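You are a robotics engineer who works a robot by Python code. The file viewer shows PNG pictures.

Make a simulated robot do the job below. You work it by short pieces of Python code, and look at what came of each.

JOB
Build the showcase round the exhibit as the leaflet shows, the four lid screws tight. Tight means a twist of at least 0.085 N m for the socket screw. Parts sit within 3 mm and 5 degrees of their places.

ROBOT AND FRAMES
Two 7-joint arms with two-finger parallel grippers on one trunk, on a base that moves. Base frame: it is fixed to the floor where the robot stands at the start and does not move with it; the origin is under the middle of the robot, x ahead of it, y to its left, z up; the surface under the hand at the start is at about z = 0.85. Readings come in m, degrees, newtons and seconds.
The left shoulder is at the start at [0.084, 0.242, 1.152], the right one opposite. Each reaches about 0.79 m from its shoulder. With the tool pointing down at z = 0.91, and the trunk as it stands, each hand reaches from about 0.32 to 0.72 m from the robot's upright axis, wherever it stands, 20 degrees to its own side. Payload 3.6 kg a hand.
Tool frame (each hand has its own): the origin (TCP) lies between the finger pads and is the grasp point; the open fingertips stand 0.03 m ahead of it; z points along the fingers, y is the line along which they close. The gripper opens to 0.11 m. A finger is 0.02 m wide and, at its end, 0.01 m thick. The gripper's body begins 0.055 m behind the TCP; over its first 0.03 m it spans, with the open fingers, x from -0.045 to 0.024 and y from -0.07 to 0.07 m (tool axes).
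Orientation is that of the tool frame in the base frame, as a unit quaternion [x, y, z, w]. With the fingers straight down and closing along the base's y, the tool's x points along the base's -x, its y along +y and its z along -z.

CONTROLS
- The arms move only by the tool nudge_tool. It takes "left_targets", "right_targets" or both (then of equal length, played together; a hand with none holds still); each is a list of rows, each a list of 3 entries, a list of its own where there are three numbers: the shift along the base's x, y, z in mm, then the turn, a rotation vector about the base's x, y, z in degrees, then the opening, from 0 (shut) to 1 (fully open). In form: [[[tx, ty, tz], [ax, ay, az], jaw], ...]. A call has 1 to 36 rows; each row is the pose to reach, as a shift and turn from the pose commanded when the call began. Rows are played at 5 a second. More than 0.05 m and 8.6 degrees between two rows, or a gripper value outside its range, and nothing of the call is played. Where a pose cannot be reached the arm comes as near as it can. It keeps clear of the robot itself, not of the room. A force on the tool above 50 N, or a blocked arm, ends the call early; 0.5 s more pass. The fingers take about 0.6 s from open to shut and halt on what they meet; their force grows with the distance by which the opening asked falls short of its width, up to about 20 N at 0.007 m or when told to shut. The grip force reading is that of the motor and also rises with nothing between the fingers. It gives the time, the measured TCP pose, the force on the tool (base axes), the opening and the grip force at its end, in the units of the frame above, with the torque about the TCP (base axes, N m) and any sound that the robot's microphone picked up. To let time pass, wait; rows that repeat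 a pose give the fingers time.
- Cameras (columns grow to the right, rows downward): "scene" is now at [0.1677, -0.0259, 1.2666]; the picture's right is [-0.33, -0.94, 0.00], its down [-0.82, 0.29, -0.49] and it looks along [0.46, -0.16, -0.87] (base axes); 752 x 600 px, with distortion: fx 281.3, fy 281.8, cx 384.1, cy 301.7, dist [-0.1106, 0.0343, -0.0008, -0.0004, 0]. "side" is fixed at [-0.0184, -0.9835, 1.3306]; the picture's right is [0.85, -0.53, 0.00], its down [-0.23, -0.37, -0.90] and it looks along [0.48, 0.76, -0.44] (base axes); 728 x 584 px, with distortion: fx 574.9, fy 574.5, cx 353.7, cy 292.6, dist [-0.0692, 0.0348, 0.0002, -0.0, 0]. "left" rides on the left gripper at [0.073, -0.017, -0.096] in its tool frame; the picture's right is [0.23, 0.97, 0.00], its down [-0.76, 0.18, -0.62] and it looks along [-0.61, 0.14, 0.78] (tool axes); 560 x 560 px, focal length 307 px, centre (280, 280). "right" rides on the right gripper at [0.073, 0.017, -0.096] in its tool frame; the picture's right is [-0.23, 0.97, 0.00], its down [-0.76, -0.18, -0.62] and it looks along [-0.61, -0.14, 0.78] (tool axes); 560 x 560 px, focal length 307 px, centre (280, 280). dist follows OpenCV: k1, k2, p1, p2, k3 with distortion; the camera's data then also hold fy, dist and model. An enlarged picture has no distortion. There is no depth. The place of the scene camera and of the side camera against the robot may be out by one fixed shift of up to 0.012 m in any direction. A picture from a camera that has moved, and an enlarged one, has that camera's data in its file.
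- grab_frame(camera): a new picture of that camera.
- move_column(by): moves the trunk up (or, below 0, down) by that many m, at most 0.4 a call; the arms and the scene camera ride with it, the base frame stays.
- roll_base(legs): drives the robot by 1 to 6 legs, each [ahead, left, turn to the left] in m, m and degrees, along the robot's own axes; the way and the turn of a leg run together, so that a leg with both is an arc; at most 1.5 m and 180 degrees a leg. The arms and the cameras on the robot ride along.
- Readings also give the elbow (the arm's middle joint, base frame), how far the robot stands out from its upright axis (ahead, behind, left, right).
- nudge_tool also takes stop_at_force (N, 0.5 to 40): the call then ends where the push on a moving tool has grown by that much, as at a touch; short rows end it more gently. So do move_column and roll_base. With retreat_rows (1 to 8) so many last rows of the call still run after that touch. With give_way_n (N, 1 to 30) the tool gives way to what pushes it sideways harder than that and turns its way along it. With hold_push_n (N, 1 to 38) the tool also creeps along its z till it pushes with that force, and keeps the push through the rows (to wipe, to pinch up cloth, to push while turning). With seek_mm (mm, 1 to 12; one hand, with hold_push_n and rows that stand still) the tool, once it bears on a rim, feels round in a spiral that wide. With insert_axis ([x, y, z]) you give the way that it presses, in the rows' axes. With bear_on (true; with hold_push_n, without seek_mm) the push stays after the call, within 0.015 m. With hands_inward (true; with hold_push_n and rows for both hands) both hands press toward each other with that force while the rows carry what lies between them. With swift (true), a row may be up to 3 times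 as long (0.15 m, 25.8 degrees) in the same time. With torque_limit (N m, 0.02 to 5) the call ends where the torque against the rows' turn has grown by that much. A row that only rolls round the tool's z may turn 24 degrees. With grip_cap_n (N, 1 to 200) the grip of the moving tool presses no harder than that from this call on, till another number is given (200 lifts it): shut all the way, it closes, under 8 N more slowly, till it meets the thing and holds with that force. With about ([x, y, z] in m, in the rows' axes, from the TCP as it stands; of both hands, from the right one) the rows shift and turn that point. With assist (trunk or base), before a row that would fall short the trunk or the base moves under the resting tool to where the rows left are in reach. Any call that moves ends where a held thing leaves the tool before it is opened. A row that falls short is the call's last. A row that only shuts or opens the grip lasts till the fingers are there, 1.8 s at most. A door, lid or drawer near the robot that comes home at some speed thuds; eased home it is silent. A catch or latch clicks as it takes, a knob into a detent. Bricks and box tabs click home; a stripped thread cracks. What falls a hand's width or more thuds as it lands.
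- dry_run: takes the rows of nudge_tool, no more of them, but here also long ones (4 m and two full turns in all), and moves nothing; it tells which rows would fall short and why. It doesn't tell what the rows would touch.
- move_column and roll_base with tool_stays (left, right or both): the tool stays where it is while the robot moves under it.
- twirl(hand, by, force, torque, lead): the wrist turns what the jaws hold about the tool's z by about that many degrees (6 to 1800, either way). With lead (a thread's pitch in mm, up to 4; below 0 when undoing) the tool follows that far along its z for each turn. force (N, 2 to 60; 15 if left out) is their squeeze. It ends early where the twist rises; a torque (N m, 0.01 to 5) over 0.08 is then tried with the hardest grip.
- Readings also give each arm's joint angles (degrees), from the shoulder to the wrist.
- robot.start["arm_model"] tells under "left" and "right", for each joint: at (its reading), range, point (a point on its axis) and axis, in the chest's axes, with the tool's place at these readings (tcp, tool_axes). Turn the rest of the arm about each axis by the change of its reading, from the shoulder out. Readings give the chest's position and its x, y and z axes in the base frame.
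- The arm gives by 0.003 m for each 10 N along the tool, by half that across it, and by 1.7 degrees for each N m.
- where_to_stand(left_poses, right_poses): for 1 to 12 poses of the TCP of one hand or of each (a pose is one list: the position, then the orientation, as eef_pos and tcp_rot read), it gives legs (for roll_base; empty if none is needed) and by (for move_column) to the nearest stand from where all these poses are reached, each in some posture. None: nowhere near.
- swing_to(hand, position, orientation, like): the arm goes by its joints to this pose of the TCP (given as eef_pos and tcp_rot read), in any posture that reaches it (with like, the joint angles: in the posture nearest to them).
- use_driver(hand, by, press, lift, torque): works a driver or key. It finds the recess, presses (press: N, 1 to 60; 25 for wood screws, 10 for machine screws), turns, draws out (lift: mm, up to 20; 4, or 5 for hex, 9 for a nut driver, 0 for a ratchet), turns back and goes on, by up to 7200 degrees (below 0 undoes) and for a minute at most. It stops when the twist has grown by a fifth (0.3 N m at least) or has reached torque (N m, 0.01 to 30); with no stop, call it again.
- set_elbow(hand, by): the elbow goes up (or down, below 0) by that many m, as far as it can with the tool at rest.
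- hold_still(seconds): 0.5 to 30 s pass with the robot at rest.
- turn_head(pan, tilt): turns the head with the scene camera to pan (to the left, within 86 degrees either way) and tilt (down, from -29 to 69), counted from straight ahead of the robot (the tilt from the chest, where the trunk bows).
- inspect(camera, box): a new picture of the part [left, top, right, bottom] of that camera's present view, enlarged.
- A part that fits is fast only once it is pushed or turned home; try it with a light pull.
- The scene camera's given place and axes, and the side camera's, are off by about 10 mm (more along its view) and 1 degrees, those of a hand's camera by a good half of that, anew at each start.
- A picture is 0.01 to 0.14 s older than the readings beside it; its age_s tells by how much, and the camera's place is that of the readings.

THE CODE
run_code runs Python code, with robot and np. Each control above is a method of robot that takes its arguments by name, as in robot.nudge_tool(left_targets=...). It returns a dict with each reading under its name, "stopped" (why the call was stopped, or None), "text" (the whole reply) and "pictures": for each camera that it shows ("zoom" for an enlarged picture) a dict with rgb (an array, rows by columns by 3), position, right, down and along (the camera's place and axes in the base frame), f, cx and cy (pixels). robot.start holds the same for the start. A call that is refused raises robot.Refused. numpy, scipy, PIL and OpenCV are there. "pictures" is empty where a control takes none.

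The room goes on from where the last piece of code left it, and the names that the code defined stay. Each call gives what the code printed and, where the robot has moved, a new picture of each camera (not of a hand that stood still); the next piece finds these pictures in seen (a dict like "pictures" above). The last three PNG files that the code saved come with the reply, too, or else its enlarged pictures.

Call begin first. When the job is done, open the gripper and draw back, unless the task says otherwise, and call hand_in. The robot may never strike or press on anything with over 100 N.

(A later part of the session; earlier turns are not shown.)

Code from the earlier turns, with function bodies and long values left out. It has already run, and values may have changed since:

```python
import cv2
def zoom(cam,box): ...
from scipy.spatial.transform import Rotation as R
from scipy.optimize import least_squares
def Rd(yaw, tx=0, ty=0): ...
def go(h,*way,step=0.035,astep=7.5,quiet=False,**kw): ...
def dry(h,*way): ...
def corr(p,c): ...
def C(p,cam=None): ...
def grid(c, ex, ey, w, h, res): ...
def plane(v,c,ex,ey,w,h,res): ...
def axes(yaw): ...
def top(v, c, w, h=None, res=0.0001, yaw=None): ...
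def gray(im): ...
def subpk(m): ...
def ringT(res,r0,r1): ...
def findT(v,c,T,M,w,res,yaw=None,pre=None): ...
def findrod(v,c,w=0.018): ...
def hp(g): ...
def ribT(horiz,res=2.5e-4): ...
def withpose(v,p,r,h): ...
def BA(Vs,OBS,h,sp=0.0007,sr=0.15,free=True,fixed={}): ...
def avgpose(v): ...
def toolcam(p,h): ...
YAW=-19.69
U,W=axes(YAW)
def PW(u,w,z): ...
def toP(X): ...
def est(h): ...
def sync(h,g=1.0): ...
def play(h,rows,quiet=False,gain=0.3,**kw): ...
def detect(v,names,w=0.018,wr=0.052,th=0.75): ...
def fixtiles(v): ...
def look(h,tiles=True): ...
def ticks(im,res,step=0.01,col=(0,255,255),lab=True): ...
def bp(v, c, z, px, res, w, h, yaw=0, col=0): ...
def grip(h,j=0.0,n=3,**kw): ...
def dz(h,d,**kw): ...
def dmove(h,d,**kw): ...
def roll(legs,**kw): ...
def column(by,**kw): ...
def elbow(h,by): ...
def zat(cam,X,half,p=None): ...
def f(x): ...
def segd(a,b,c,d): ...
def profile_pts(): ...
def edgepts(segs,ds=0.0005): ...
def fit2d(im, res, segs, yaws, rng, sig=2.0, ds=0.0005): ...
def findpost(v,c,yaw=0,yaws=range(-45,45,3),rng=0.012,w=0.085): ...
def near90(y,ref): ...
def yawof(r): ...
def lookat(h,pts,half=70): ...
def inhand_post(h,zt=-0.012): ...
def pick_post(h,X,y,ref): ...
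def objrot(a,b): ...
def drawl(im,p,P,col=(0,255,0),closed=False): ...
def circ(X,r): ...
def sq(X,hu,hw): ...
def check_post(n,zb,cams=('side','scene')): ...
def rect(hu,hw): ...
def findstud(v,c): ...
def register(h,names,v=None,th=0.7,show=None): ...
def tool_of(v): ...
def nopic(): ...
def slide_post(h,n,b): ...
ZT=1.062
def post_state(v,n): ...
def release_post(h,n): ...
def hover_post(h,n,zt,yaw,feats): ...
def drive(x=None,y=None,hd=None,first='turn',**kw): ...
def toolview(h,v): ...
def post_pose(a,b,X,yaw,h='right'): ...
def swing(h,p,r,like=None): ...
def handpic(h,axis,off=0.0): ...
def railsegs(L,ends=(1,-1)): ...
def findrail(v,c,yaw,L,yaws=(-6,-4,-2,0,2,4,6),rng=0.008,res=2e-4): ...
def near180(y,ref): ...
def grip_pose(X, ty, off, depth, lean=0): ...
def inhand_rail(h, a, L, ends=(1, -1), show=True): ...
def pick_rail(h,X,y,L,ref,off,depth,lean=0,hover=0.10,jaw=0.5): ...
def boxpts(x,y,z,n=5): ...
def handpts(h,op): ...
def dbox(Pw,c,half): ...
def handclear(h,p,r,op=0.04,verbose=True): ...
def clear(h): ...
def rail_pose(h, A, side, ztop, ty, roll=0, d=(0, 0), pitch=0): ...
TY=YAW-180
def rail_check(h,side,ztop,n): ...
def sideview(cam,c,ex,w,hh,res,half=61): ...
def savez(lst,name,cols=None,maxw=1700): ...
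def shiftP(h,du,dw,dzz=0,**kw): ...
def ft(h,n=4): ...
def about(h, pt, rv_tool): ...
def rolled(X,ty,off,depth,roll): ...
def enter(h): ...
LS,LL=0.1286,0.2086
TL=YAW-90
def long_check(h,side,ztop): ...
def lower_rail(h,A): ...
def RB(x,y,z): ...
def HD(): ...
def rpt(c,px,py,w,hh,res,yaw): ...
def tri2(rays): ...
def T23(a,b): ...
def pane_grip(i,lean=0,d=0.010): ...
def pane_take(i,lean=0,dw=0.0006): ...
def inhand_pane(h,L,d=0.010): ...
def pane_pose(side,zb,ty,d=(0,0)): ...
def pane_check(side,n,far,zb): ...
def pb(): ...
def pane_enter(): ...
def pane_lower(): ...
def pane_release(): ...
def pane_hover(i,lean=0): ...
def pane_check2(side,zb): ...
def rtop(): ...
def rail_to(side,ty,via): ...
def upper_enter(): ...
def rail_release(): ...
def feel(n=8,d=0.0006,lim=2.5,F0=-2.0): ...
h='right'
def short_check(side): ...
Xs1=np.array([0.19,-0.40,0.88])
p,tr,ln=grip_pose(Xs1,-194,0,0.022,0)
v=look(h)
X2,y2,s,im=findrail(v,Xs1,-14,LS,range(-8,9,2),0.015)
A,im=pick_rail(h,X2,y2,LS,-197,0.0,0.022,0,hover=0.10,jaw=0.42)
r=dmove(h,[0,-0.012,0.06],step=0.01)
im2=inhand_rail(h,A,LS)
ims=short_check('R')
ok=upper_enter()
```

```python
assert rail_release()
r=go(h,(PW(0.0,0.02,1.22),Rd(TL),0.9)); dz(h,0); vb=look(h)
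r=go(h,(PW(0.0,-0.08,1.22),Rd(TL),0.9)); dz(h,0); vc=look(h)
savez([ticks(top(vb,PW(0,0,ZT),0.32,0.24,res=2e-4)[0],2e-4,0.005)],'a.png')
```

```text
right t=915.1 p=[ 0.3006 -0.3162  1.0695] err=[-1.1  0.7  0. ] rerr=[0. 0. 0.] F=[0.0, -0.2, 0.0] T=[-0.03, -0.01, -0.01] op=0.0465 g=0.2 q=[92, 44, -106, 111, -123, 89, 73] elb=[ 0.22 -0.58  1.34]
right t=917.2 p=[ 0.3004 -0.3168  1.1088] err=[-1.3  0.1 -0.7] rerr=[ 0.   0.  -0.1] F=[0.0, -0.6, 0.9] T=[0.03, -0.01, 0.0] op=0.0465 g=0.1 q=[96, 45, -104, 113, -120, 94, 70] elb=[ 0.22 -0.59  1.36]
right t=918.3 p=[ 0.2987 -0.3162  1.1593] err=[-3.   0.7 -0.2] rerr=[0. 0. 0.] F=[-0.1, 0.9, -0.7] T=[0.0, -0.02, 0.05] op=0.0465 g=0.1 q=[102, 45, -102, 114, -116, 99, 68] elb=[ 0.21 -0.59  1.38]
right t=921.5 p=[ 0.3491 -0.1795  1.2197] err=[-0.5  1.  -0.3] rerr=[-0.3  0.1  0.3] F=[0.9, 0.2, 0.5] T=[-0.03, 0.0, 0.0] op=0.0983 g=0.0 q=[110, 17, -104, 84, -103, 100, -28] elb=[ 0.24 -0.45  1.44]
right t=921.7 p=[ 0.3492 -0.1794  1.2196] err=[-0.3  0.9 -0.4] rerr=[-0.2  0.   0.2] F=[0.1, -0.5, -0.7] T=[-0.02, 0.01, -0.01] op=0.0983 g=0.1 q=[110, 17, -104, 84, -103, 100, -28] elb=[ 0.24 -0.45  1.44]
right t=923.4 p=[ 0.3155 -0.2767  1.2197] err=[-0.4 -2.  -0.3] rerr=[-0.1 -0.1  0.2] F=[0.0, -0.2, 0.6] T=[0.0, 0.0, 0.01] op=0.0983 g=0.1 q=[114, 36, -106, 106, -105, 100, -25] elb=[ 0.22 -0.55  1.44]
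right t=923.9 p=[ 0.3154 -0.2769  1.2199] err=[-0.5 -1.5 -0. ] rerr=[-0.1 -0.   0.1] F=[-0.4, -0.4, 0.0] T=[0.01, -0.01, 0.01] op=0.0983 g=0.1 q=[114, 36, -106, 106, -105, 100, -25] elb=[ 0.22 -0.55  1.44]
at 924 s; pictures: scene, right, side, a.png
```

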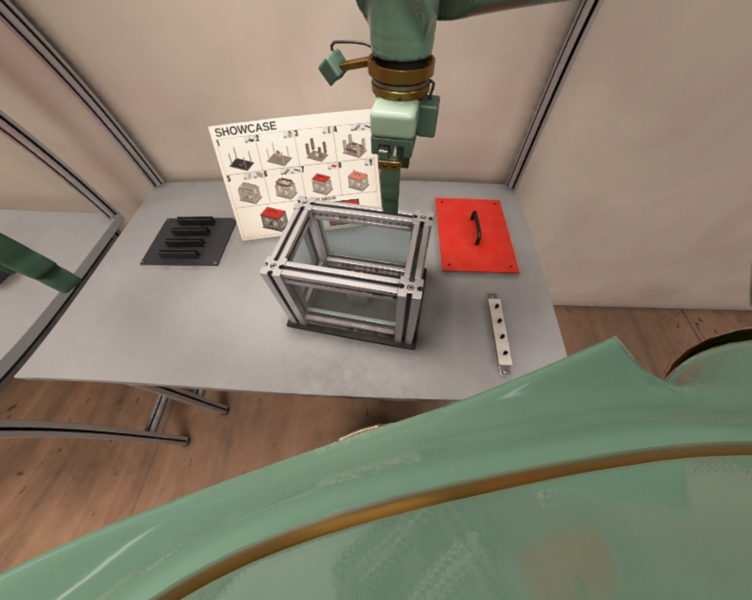

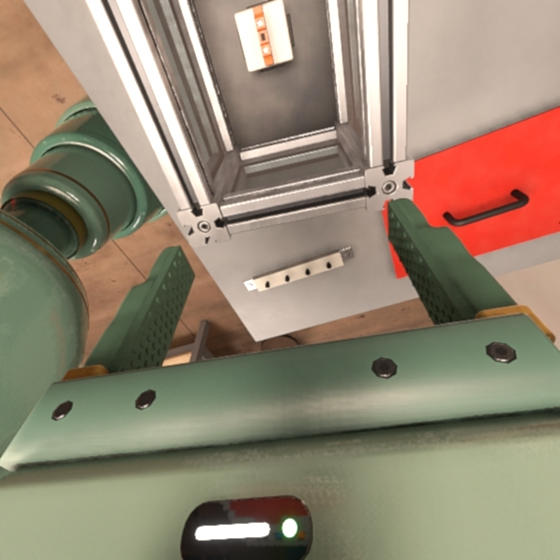

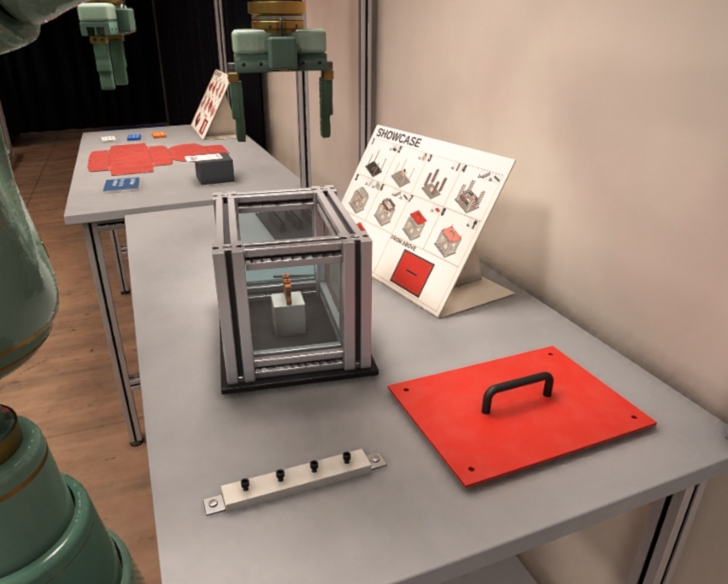

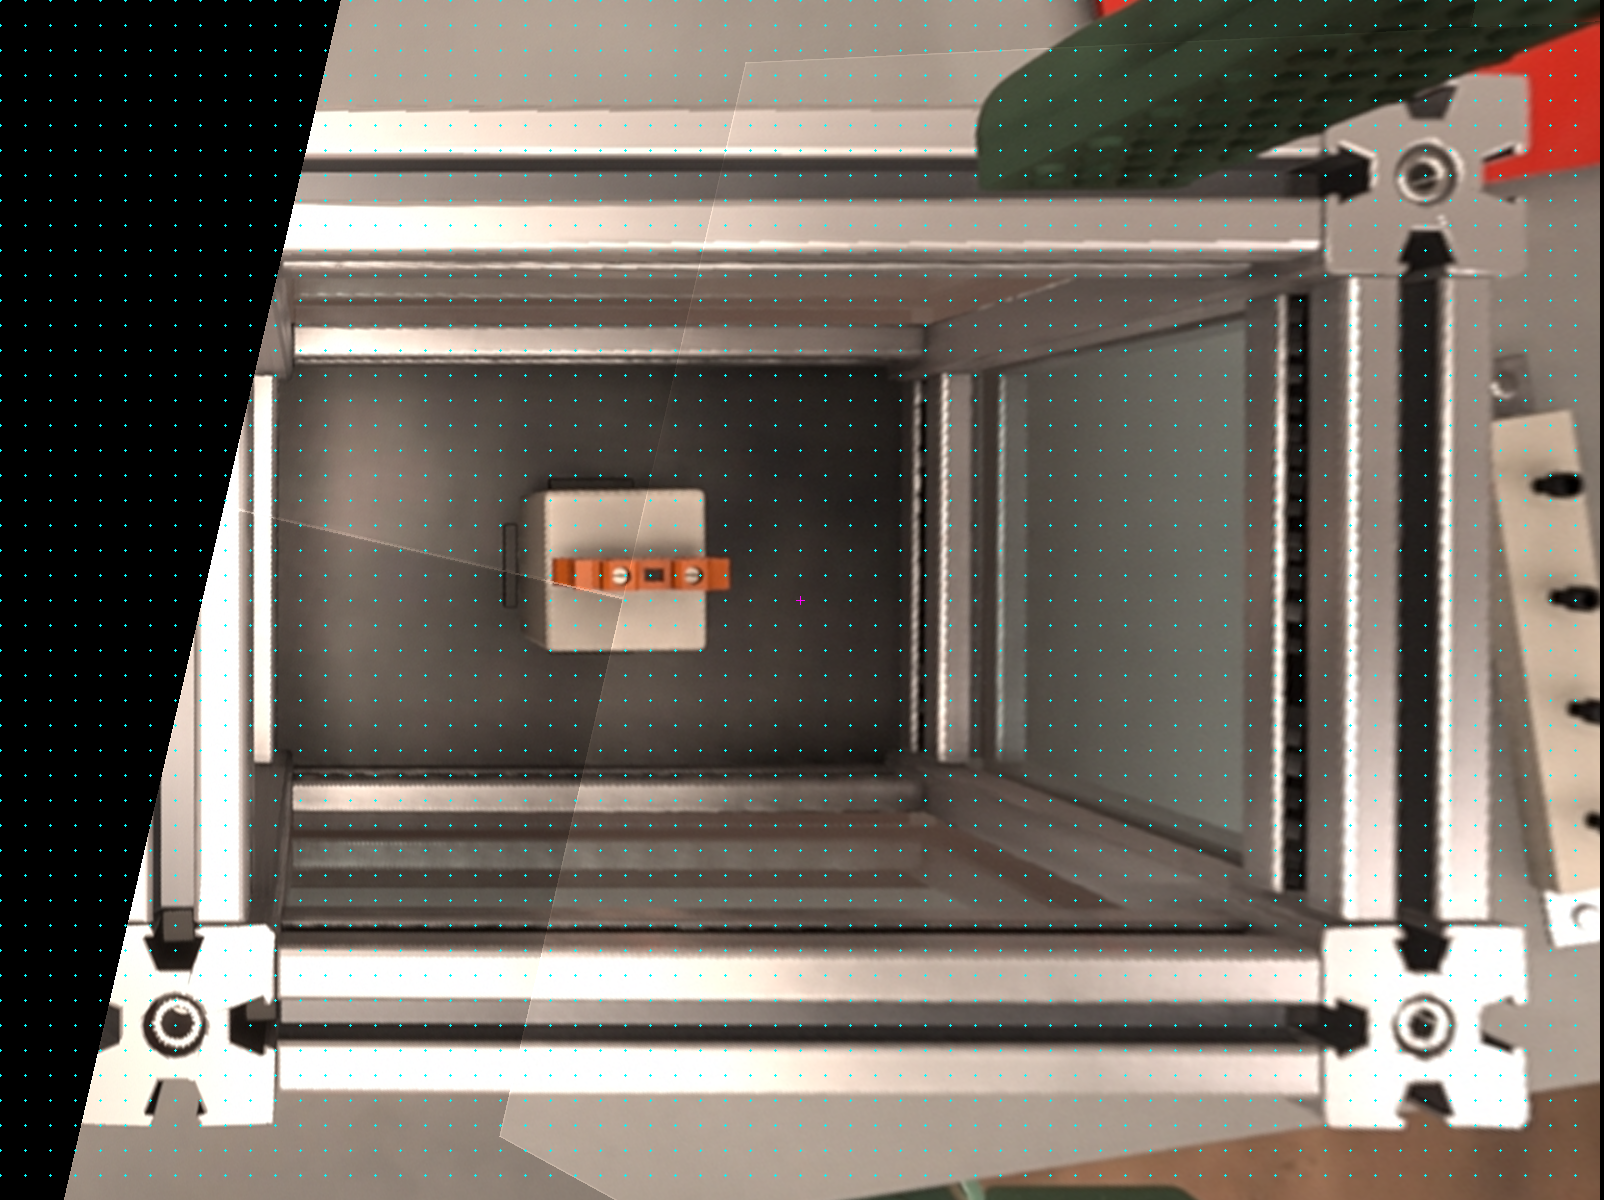

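```python
r=go(h,(np.array([0.34,-0.45,1.20]),Rd(-170),0.7))
drive(-0.042,-0.235,10,first='move')
XL=np.array([0.51,-0.55,0.856]); UL,WL=axes(-10.5)
r=go(h,(XL+UL*0.03+[0,0,0.24],Rd(-190.5)*R.from_rotvec([0,10,0],degrees=True),0.9)); assert not r['bad']
dz(h,0); v1=look(h)
r=go(h,(XL-UL*0.02+[0,0,0.17],Rd(-190.5))); dz(h,0); v2=look(h)
savez([ticks(top(v,XL,0.26,0.34,res=3.3e-4,yaw=-10.5)[0],3.3e-4) for v in(v1,v2)],'a.png')
```

```text
right t=926.8 p=[ 0.3389 -0.449   1.2   ] err=[-1.1  1.   0. ] rerr=[0.1 0.  0.2] F=[-0.7, -0.3, 0.6] T=[0.0, -0.01, 0.01] op=0.0767 g=0.1 q=[114, 62, -110, 108, -114, 105, 11] elb=[ 0.15 -0.67  1.4 ]
base [-0.0359, -0.2347, 10.5] stopped None chest [-0.0222, -0.2317, 1.347]
right t=930.2 p=[ 0.5388 -0.5535  1.0964] err=[-0.7  2.   0.4] rerr=[-0.2  0.1 -0.2] F=[0.3, 0.4, -0.2] T=[-0.02, 0.0, 0.04] op=0.0986 g=0.1 q=[97, 60, -108, 86, -118, 82, 25] elb=[ 0.26 -0.69  1.35]
right t=930.4 p=[ 0.5387 -0.5533  1.0966] err=[-0.5  1.8  0.5] rerr=[-0.3 -0.  -0.2] F=[0.1, -0.1, -0.1] T=[0.0, 0.01, 0.04] op=0.0986 g=0.1 q=[97, 60, -108, 86, -118, 82, 25] elb=[ 0.26 -0.69  1.35]
right t=931.5 p=[ 0.4897 -0.547   1.0258] err=[-0.6 -0.6 -0.2] rerr=[-0.1  0.2 -0.2] F=[0.0, 0.0, 0.2] T=[-0.02, -0.02, 0.03] op=0.0986 g=0.1 q=[88, 60, -109, 87, -114, 80, 26] elb=[ 0.26 -0.69  1.33]
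right t=931.7 p=[ 0.4895 -0.5468  1.0259] err=[-0.6 -0.2 -0. ] rerr=[-0.1  0.2 -0.1] F=[0.9, -0.2, 0.0] T=[-0.01, -0.01, -0.02] op=0.0986 g=0.2 q=[88, 60, -109, 87, -114, 80, 26] elb=[ 0.26 -0.69  1.33]
at 932 s; pictures: scene, right, left, side, a.png
```

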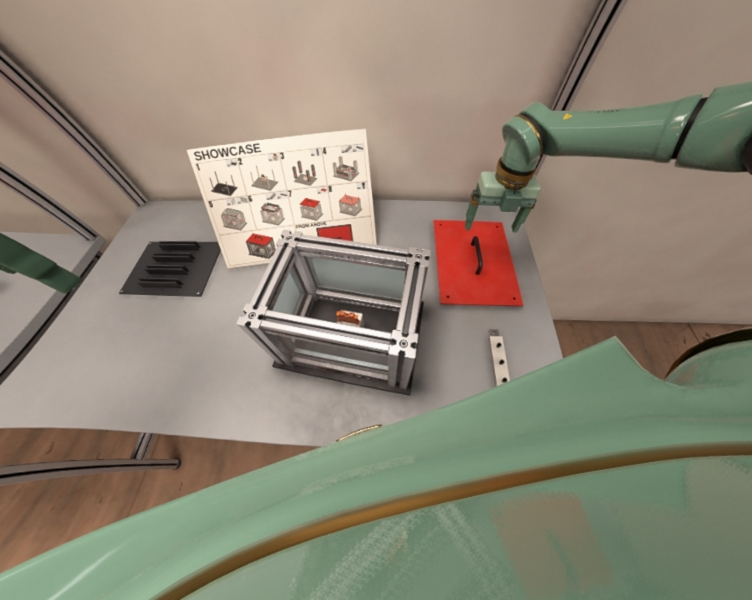

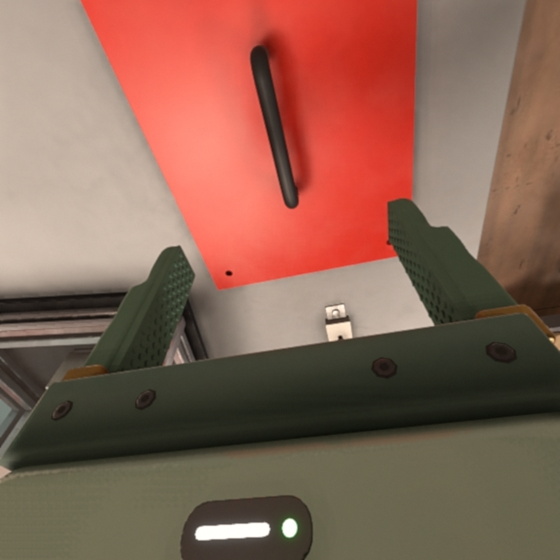

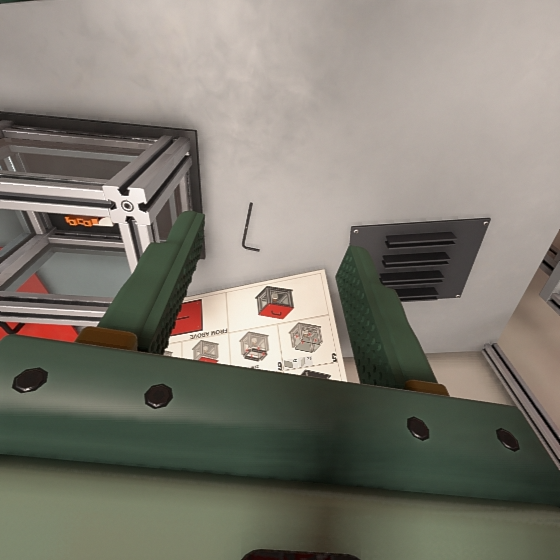

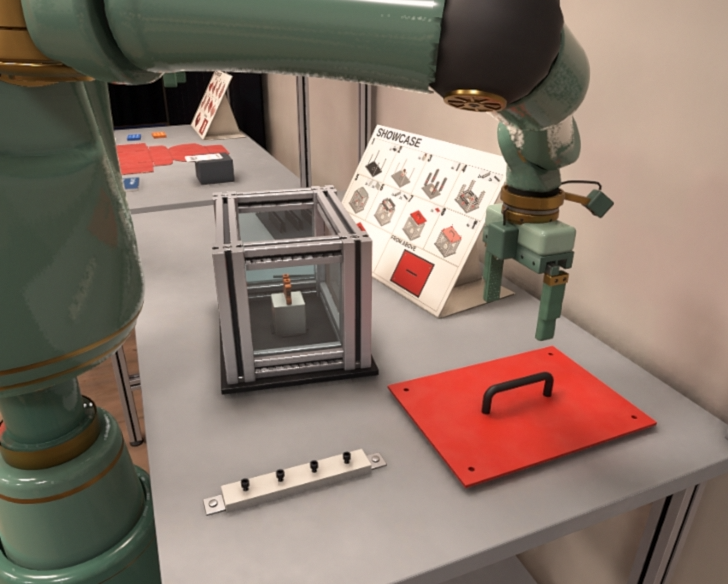

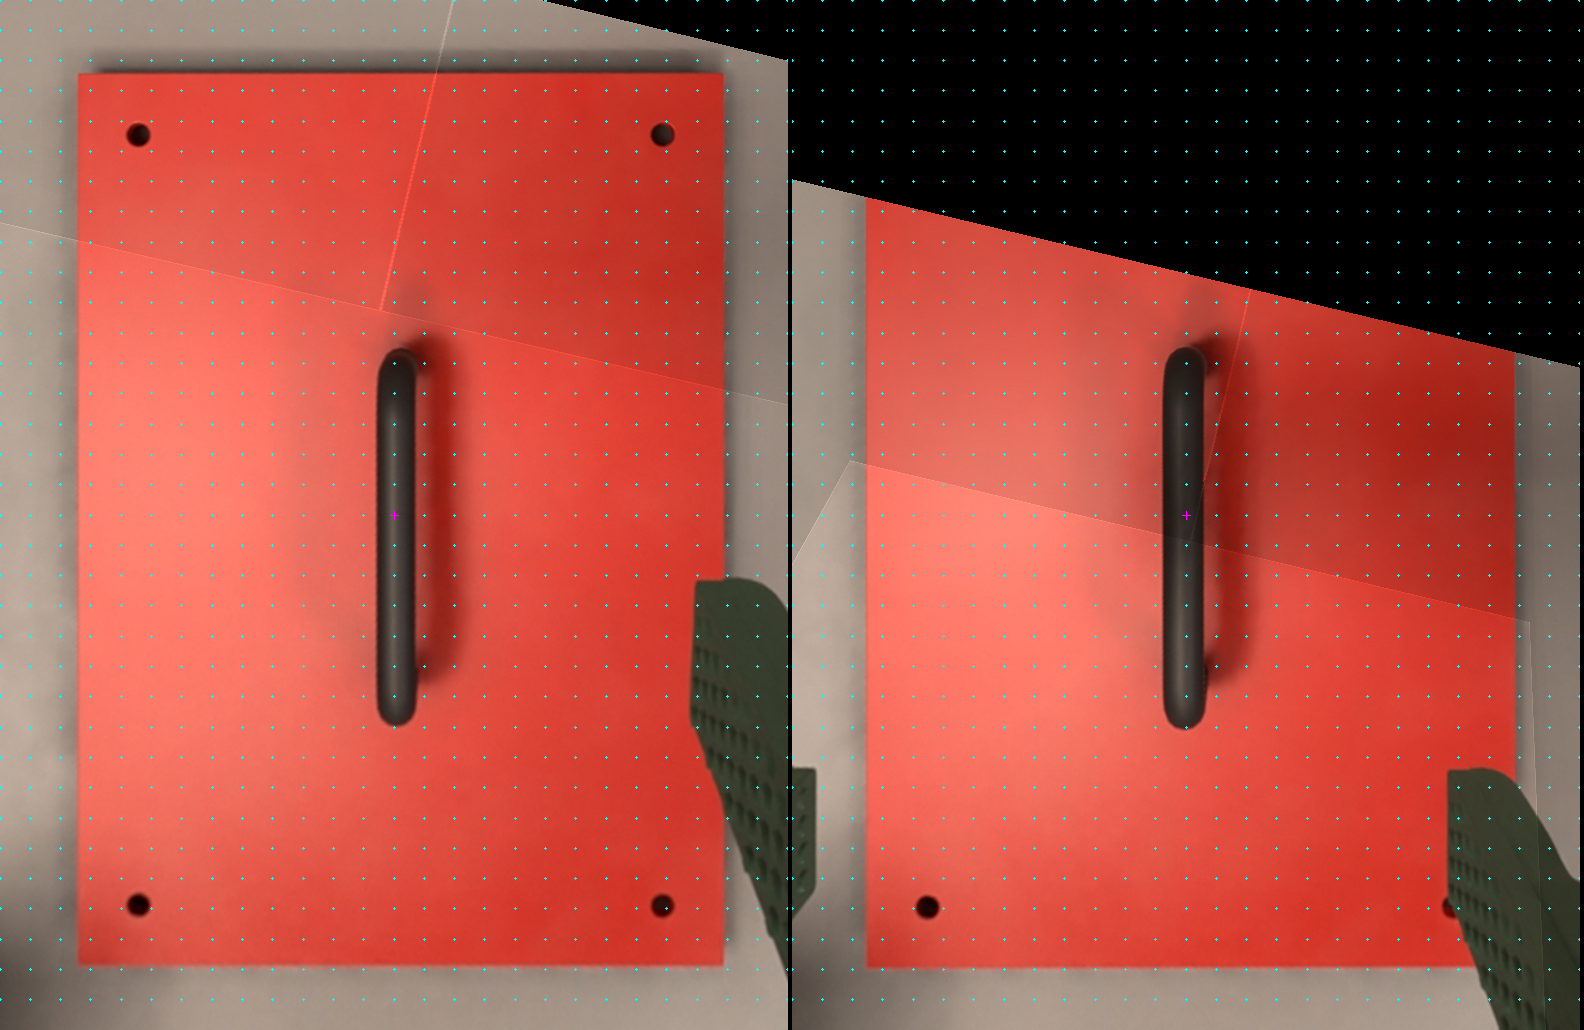

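```python
def findhole(v,c,w=0.02,res=1e-4,yaw=None):
    im,ok=top(v,c,w,res=res,yaw=yaw); g=im[...,0].astype(float); bg=np.median(np.r_[g[0],g[-1],g[:,0],g[:,-1]])
    m=(g<0.62*bg).astype(np.uint8); n,lab,st,ce=cv2.connectedComponentsWithStats(m); k=1+np.argmax(st[1:,4])
    cs,_=cv2.findContours((lab==k).astype(np.uint8),cv2.RETR_EXTERNAL,cv2.CHAIN_APPROX_NONE); P=cs[0][:,0].astype(float)
    s=least_squares(lambda x:np.hypot(P[:,0]-x[0],P[:,1]-x[1])-x[2],[*ce[k],35],loss='soft_l1')
    return rpt(c,s.x[0],s.x[1],w,w,res,YAW if yaw is None else yaw),(s.x[2]+0.5)*res*2,im
for z in (0.860,0.862,0.864):
    c0=XL-WL*0.002-UL*0.001; c0[2]=z
    Hs=[findhole(v1,c0+UL*a*0.125+WL*b*0.085,yaw=-10.5) for a,b in((1,1),(1,-1),(-1,1),(-1,-1))]
    P=np.array([x[0] for x in Hs]); print(z,P.mean(0),np.linalg.norm(P[0]+P[1]-P[2]-P[3])/2,np.linalg.norm(P[0]+P[2]-P[1]-P[3])/2,np.degrees(np.arctan2(*(P[0]+P[1]-P[2]-P[3])[[1,0]])),[round(x[1],4) for x in Hs])
savez([zoom('side',[380,340,560,484]),zoom('side',[440,440,562,538]),sideview('side',XL+[0,0,0.03]-WL*0.002,UL,0.15,0.07,2e-4,70),zoom('scene',[280,175,372,249])],'a.png',2)
```

```text
0.86 [ 0.5089 -0.5521  0.86  ] 0.25134021634105713 0.17094335783032316 -10.498119192338864 [np.float64(0.0075), np.float64(0.0075), np.float64(0.0074), np.float64(0.0072)]
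0.862 [ 0.5094 -0.5523  0.862 ] 0.24990142350530287 0.16996389493822073 -10.497647047143483 [np.float64(0.0075), np.float64(0.0075), np.float64(0.0074), np.float64(0.0072)]
0.864 [ 0.5098 -0.5525  0.864 ] 0.24846917869381466 0.16898804050255986 -10.498060507968093 [np.float64(0.0074), np.float64(0.0074), np.float64(0.0073), np.float64(0.0072)]
at 932 s; pictures: a.png
```

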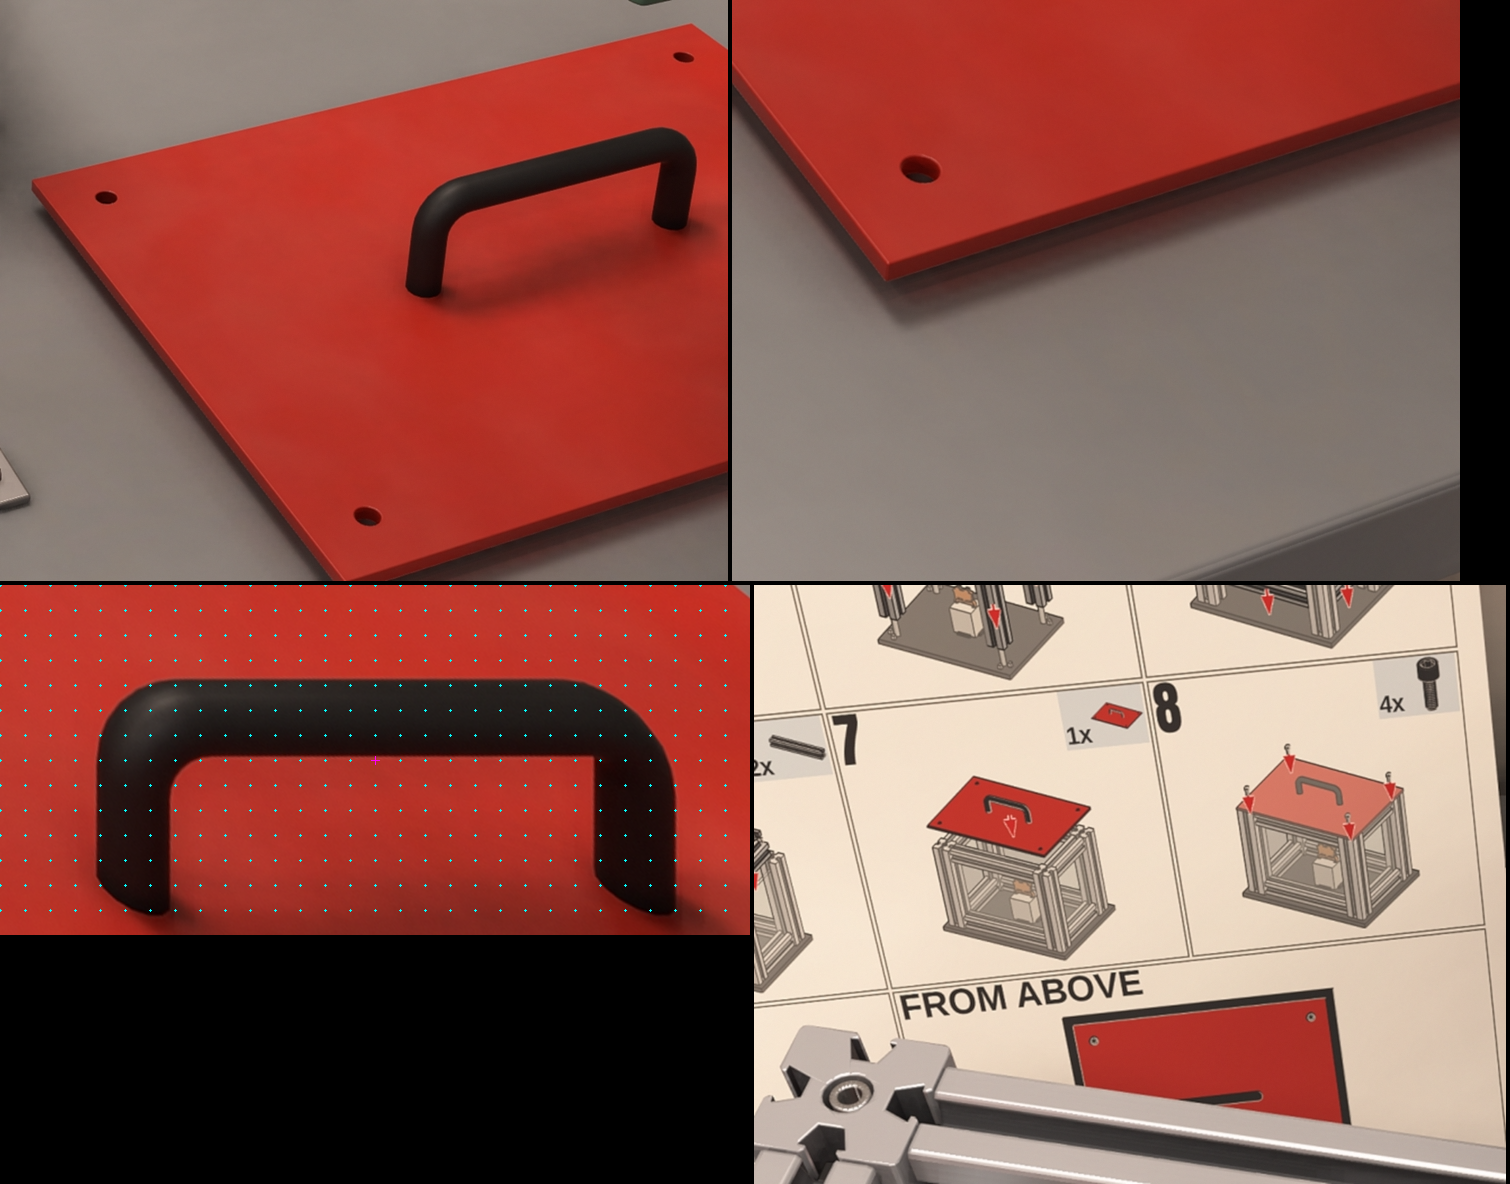

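```python
LC=np.array([0.5094,-0.5523,0.862])
pg=LC+[0,0,0.038]
r=go(h,(pg+[0,0,0.06],Rd(-190.5),0.3),step=0.015); dz(h,0,quiet=True); v=look(h)
Hn=[findhole(v,LC-UL*0.125+WL*b*0.085,yaw=-10.5) for b in(1,-1)]; print([( (x[0]-(LC-UL*0.125+WL*b*0.085))*1000).round(1) for x,b in zip(Hn,(1,-1))])
r=go(h,(pg,Rd(-190.5)),step=0.008,stop_at_force=3); assert not r['bad']
p1=est(h)[0]; grip(h,0,4); print(ft(h,2)); p2=est(h)[0]
AL=Rd(-190.5).inv().apply(LC-(p1+p2)/2); AL[1]=0; print(AL)
r=dz(h,0.004,step=0.001,gain=0); print(ft(h,2))
r=dz(h,0.016,step=0.003,gain=0); print(ft(h,3))
savez([zoom('side',[380,320,680,560])],'a.png')
```

```text
right t=933.3 p=[ 0.5073 -0.5514  0.9604] err=[-2.1  0.9  0.4] rerr=[ 0.2 -0.   0.2] F=[-1.2, 0.5, -1.2] T=[0.01, -0.03, -0.01] op=0.033 g=0.1 q=[79, 53, -107, 73, -110, 72, 22] elb=[ 0.28 -0.66  1.29]
[array([-9.3, -4.4,  0. ]), array([-1.4, -0.1,  0. ])]
right t=936.4 p=[ 0.5099 -0.5513  0.8997] err=[ 0.5  1.  -0.3] rerr=[ 0.2 -0.   0.2] F=[0.2, -0.1, -0.9] T=[0.0, 0.02, 0.03] op=0.033 g=0.1 q=[72, 47, -108, 63, -105, 64, 20] elb=[ 0.29 -0.64  1.26]
right t=937.5 p=[ 0.5101 -0.5514  0.9001] err=[0.6 0.8 0.2] rerr=[ 0.2 -0.   0. ] F=[2.2, -1.1, 1.5] T=[0.01, 0.02, -0.06] op=0.0118 g=20.0 q=[72, 47, -108, 63, -105, 64, 20] elb=[ 0.29 -0.64  1.26]
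(array([2.1179, 0.0622, 1.395 ]), array([-0.0087, -0.035 , -0.07  ]))
[-0.0002  0.      0.0379]
right t=939.5 p=[ 0.51   -0.551   0.9015] err=[ 0.5  1.2 -2.4] rerr=[ 0.2 -0.   0.1] F=[0.3, -0.3, -4.3] T=[-0.01, 0.02, 0.0] op=0.0118 g=20.1 q=[72, 48, -108, 63, -105, 64, 20] elb=[ 0.29 -0.64  1.26]
(array([ 0.0299,  0.0054, -5.155 ]), array([-0.002 ,  0.0205,  0.01  ]))
right t=942.0 p=[ 0.5102 -0.5531  0.9195] err=[ 0.7 -0.9 -0.4] rerr=[ 0.2 -0.   0.1] F=[-0.3, -0.9, -4.9] T=[0.0, 0.0, -0.03] op=0.0118 g=20.2 q=[74, 49, -108, 66, -106, 66, 21] elb=[ 0.28 -0.65  1.27]
(array([-0.1362,  0.1531, -5.25  ]), array([ 0.0002, -0.0105, -0.0067]))
at 944 s; pictures: scene, right, side, a.png
```

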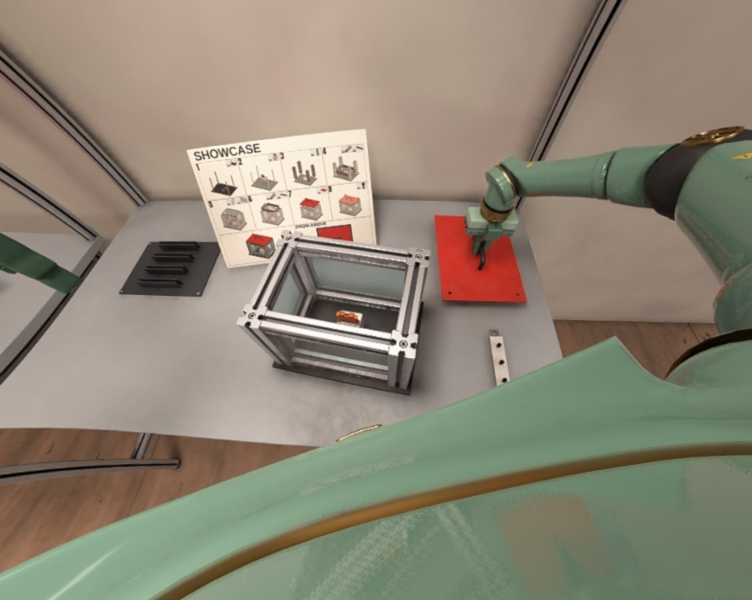

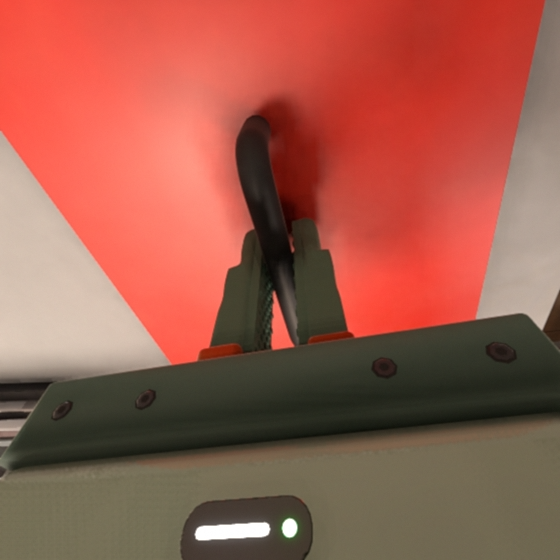

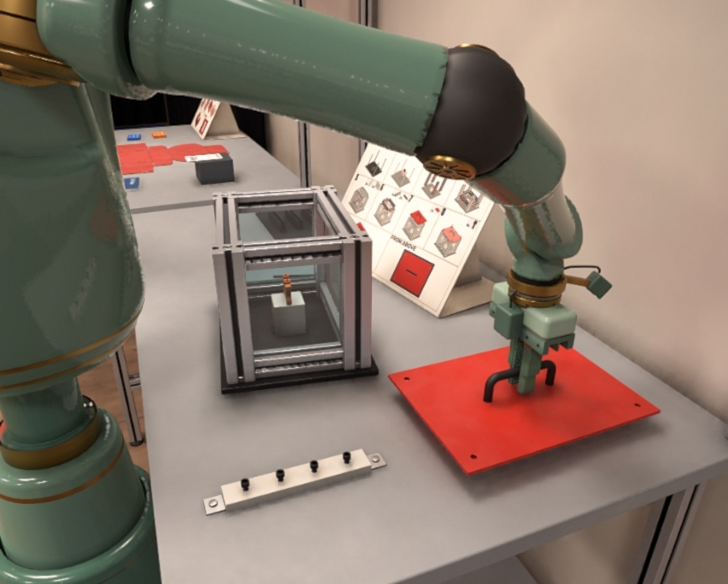

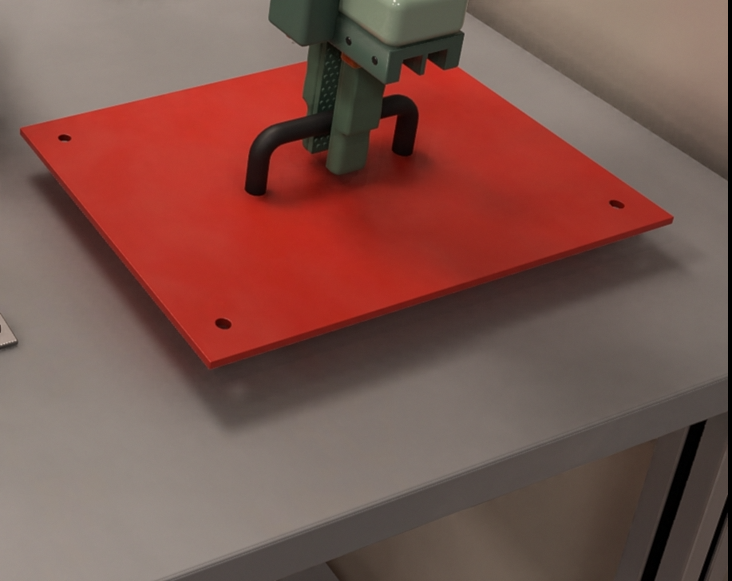

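```python
def lid_pose(ztop,d=(0,0),dyaw=0):
    tv=Rd(TL+dyaw); return PW(d[0],d[1],ztop)-tv.apply(AL),tv
way=[(np.array([0.50,-0.565,1.05]),),(np.array([0.46,-0.55,1.19]),),(np.array([0.42,-0.46,1.19]),Rd(TL)),lid_pose(1.15)]
dry(h,*way,lid_pose(1.06))
r=go(h,*way[:2],step=0.015); assert not r['bad']
r=go(h,way[2],step=0.015,astep=4); assert not r['bad']
print(ft(h,2))
```

```text
every row is in reach
right t=947.8 p=[ 0.461  -0.5502  1.1912] err=[ 1.  -0.2  1.2] rerr=[ 0.2 -0.   0.1] F=[0.1, -0.3, -6.3] T=[0.0, -0.01, -0.02] op=0.0118 g=20.2 q=[111, 68, -107, 100, -118, 108, 17] elb=[ 0.22 -0.72  1.38]
right t=952.3 p=[ 0.4197 -0.4598  1.1889] err=[-0.3  0.2 -1.1] rerr=[-0.  -0.2 -0.3] F=[0.6, -0.1, -4.9] T=[-0.01, 0.03, 0.0] op=0.0118 g=19.9 q=[117, 61, -113, 113, -112, 102, -42] elb=[ 0.25 -0.69  1.4 ]
(array([-0.1185,  0.1382, -4.86  ]), array([-0.0013, -0.0111,  0.015 ]))
at 953 s; pictures: scene, right, side
```

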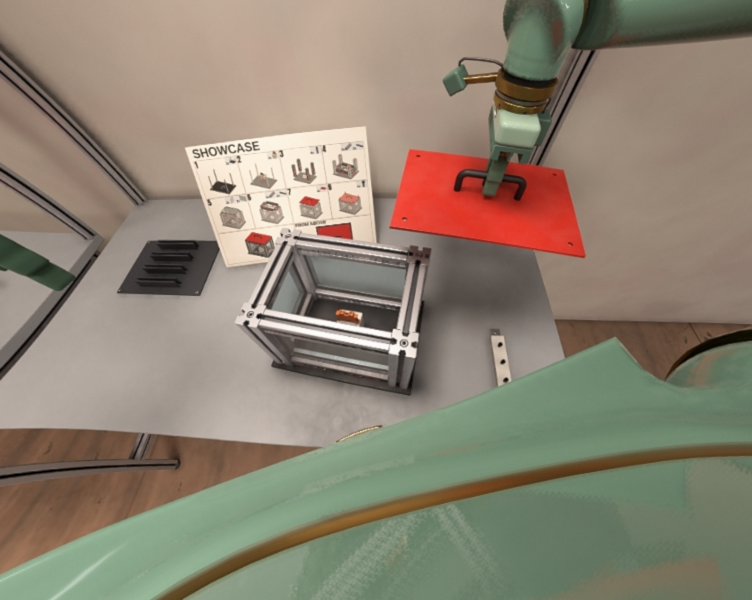

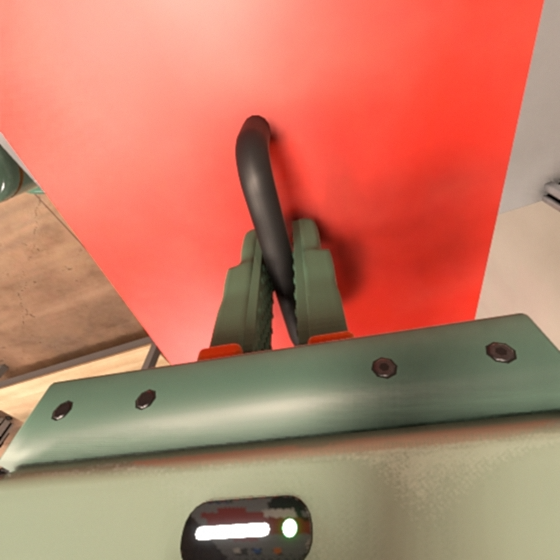

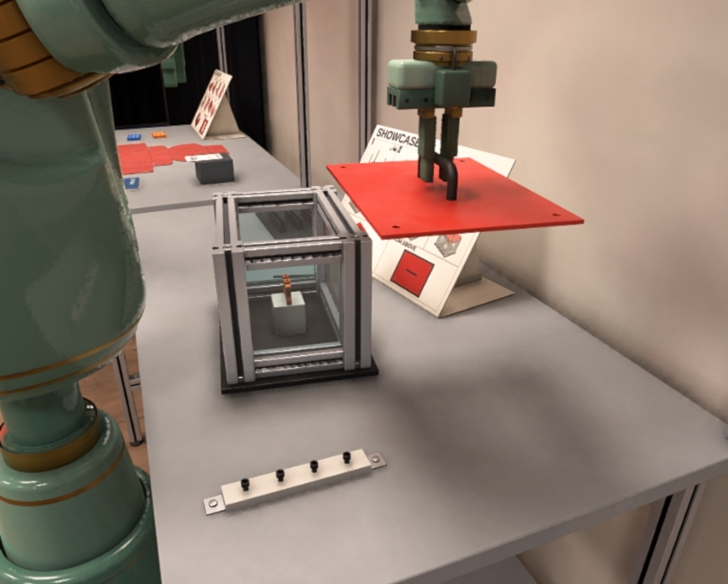

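```python
r=go(h,lid_pose(1.15),step=0.015); assert not r['bad']
r=go(h,lid_pose(1.10),step=0.01); dz(h,0,quiet=True)
r=go(h,lid_pose(1.080),step=0.003,stop_at_force=3,gain=0)
def lidtop():
    p,r=est(h); return toP(p+r.apply(AL))
print(lidtop())
def lid_check():
    ims=[sideview('side',PW(u,-0.145,1.065),U,0.06,0.05,1.25e-4,61) for u in(-0.095,0.095)]
    ims+=[zat('side',PW(-0.095,0.135,1.065),61)['rgb'][100:480,100:620]]
    return ims+[zat('scene',PW(-0.09,w,1.065),62)['rgb'] for w in(0.13,-0.13)]
savez(lid_check(),'a.png',3)
```

```text
right t=957.7 p=[ 0.3425 -0.1991  1.1895] err=[-0.5  0.   1.6] rerr=[-0.2  0.   0.2] F=[0.1, -0.3, -5.2] T=[0.03, 0.01, 0.03] op=0.0118 g=20.7 q=[107, 19, -99, 107, -109, 99, -5] elb=[ 0.34 -0.49  1.41]
right t=959.3 p=[ 0.343  -0.1989  1.1381] err=[0.  0.2 0.2] rerr=[-0.2  0.   0.2] F=[0.1, -0.6, -5.8] T=[0.0, -0.01, -0.01] op=0.0118 g=20.4 q=[101, 19, -102, 107, -113, 94, -1] elb=[ 0.35 -0.48  1.38]
right t=961.3 p=[ 0.3438 -0.1988  1.1168] err=[ 0.8  0.3 -1.1] rerr=[-0.2  0.   0.2] F=[-0.6, 0.0, -6.6] T=[0.01, 0.0, -0.01] op=0.0118 g=19.7 q=[99, 18, -104, 107, -115, 92, 0] elb=[ 0.35 -0.48  1.37]
[0.0008 0.0001 1.0798]
at 961 s; pictures: scene, right, side, a.png
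```

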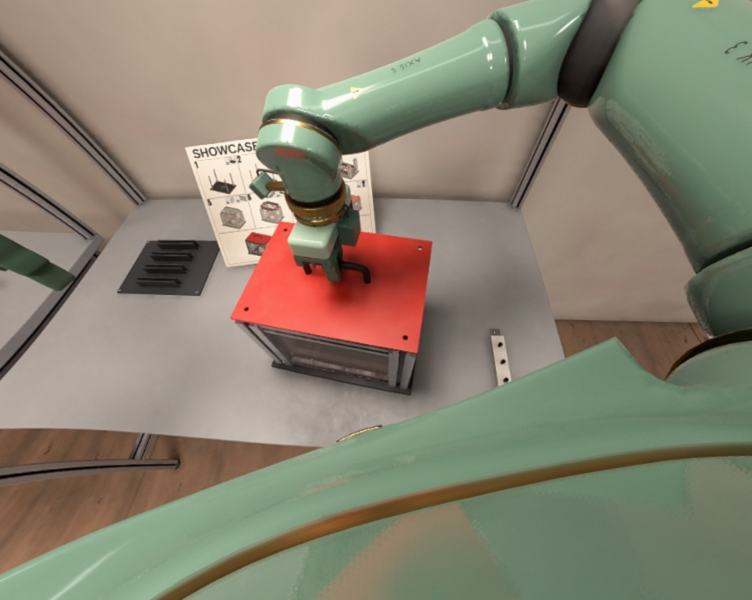

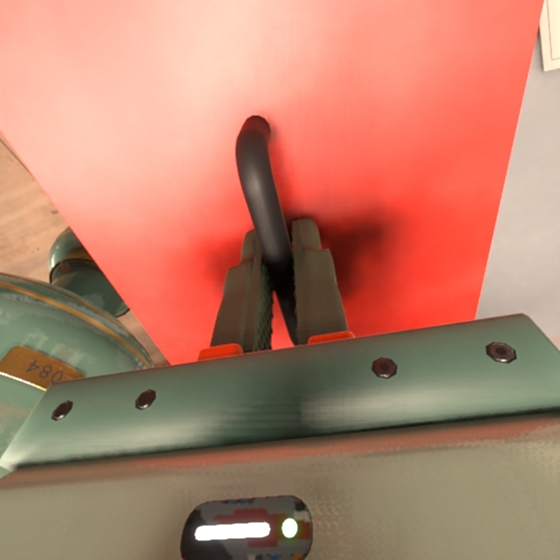

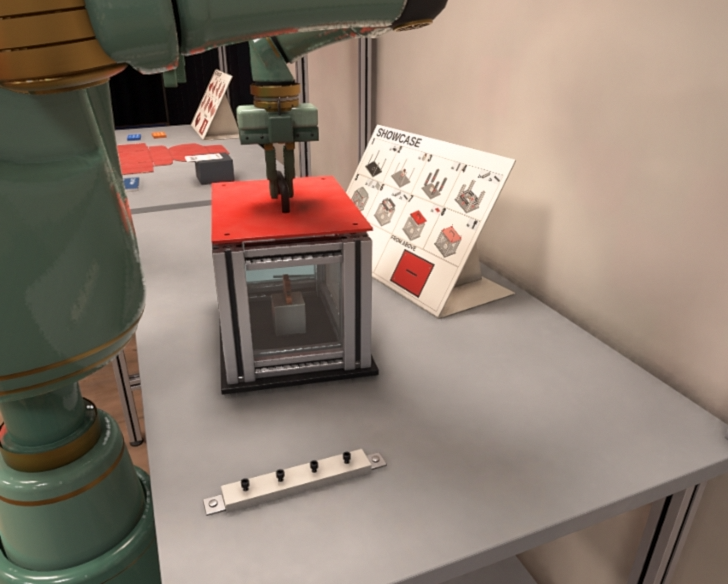

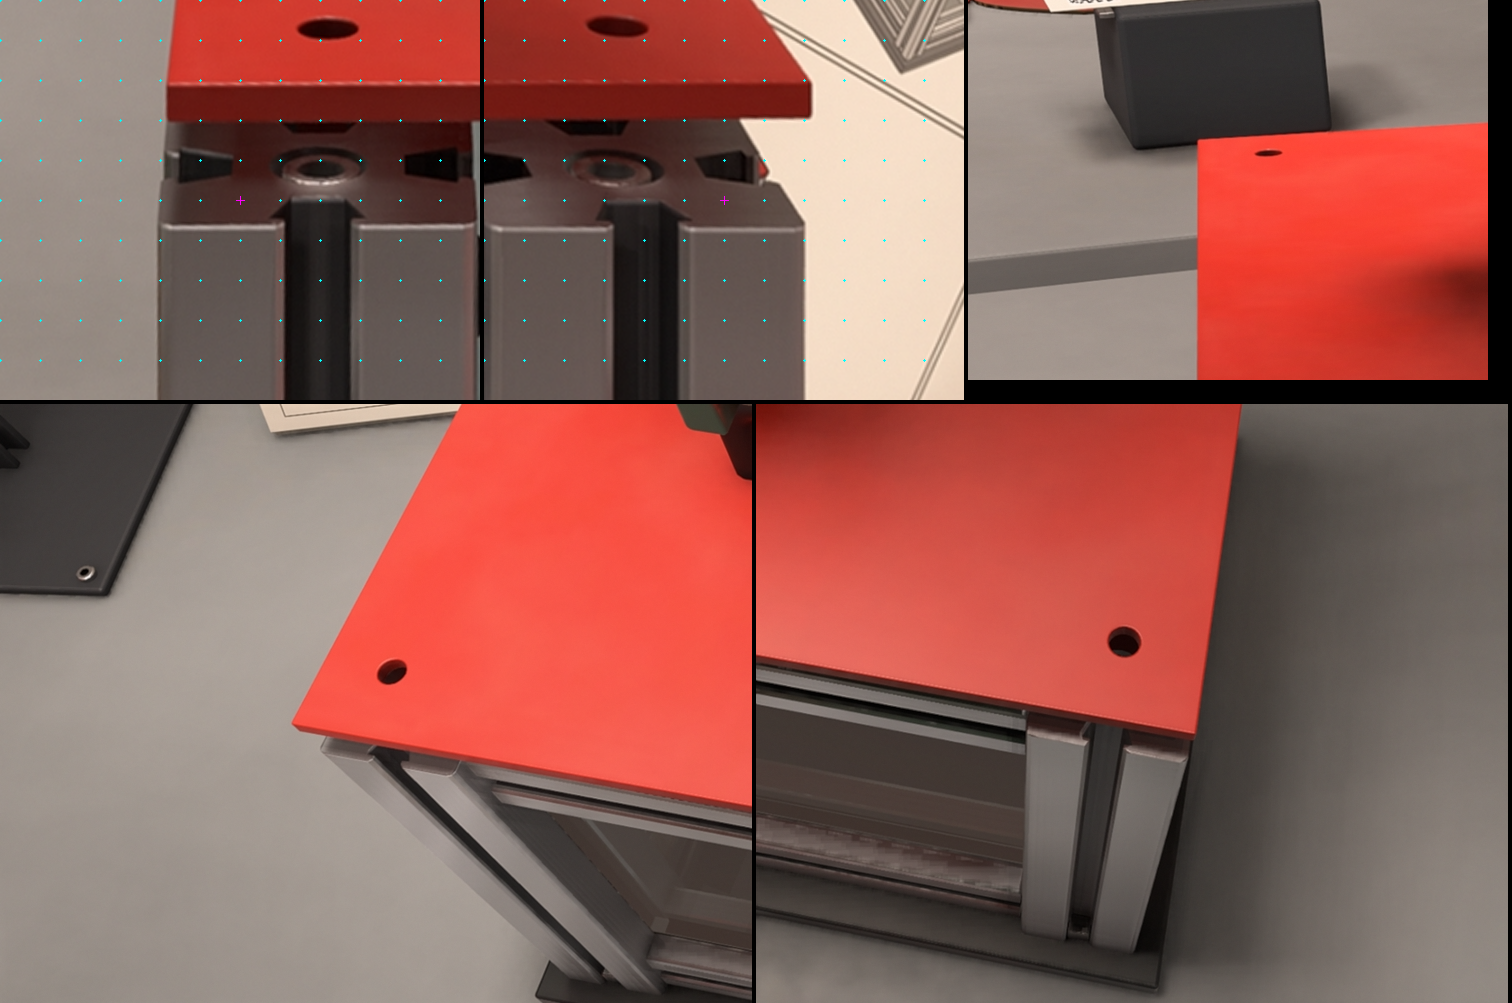

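```python
p,tr=about(h,AL,[0,0,0.15]); go(h,(p-U*0.0005,tr),gain=0)
ims=lid_check()
r=dz(h,-0.018,step=0.0008,stop_at_force=4,gain=0); print(lidtop(),ft(h,2))
savez(ims[:2]+lid_check(),'a.png',4)
```

```text
right t=962.0 p=[ 0.3426 -0.199   1.1179] err=[ 0.1 -0.  -0. ] rerr=[ 0.3 -0.1 -0.2] F=[-1.2, -0.3, -5.6] T=[-0.03, 0.0, -0.01] op=0.0118 g=20.0 q=[99, 18, -103, 107, -115, 92, 0] elb=[ 0.35 -0.48  1.37]
   >> stopped in row 19 (right hand): the force on the tool changed by as much as was asked; the commanded pose now lies on the row's line, as far along as the tool got
STOP right t=966.4 p=[ 0.343  -0.1995  1.1061] err=[  0.5  -0.5 -11.8] rerr=[ 0.1  0.1 -0.1] F=[-0.6, 0.2, -3.9] T=[-0.04, 0.03, 0.02] op=0.0118 g=20.2 q=[98, 18, -104, 107, -116, 91, 1] elb=[ 0.35 -0.48  1.36]
[-0.      0.0001  1.0676] (array([-0.0654,  0.2421, -4.745 ]), array([ 0.0017, -0.0047, -0.02  ]))
picture scaled to (1409, 1950)
at 967 s; pictures: scene, right, side, a.png
```

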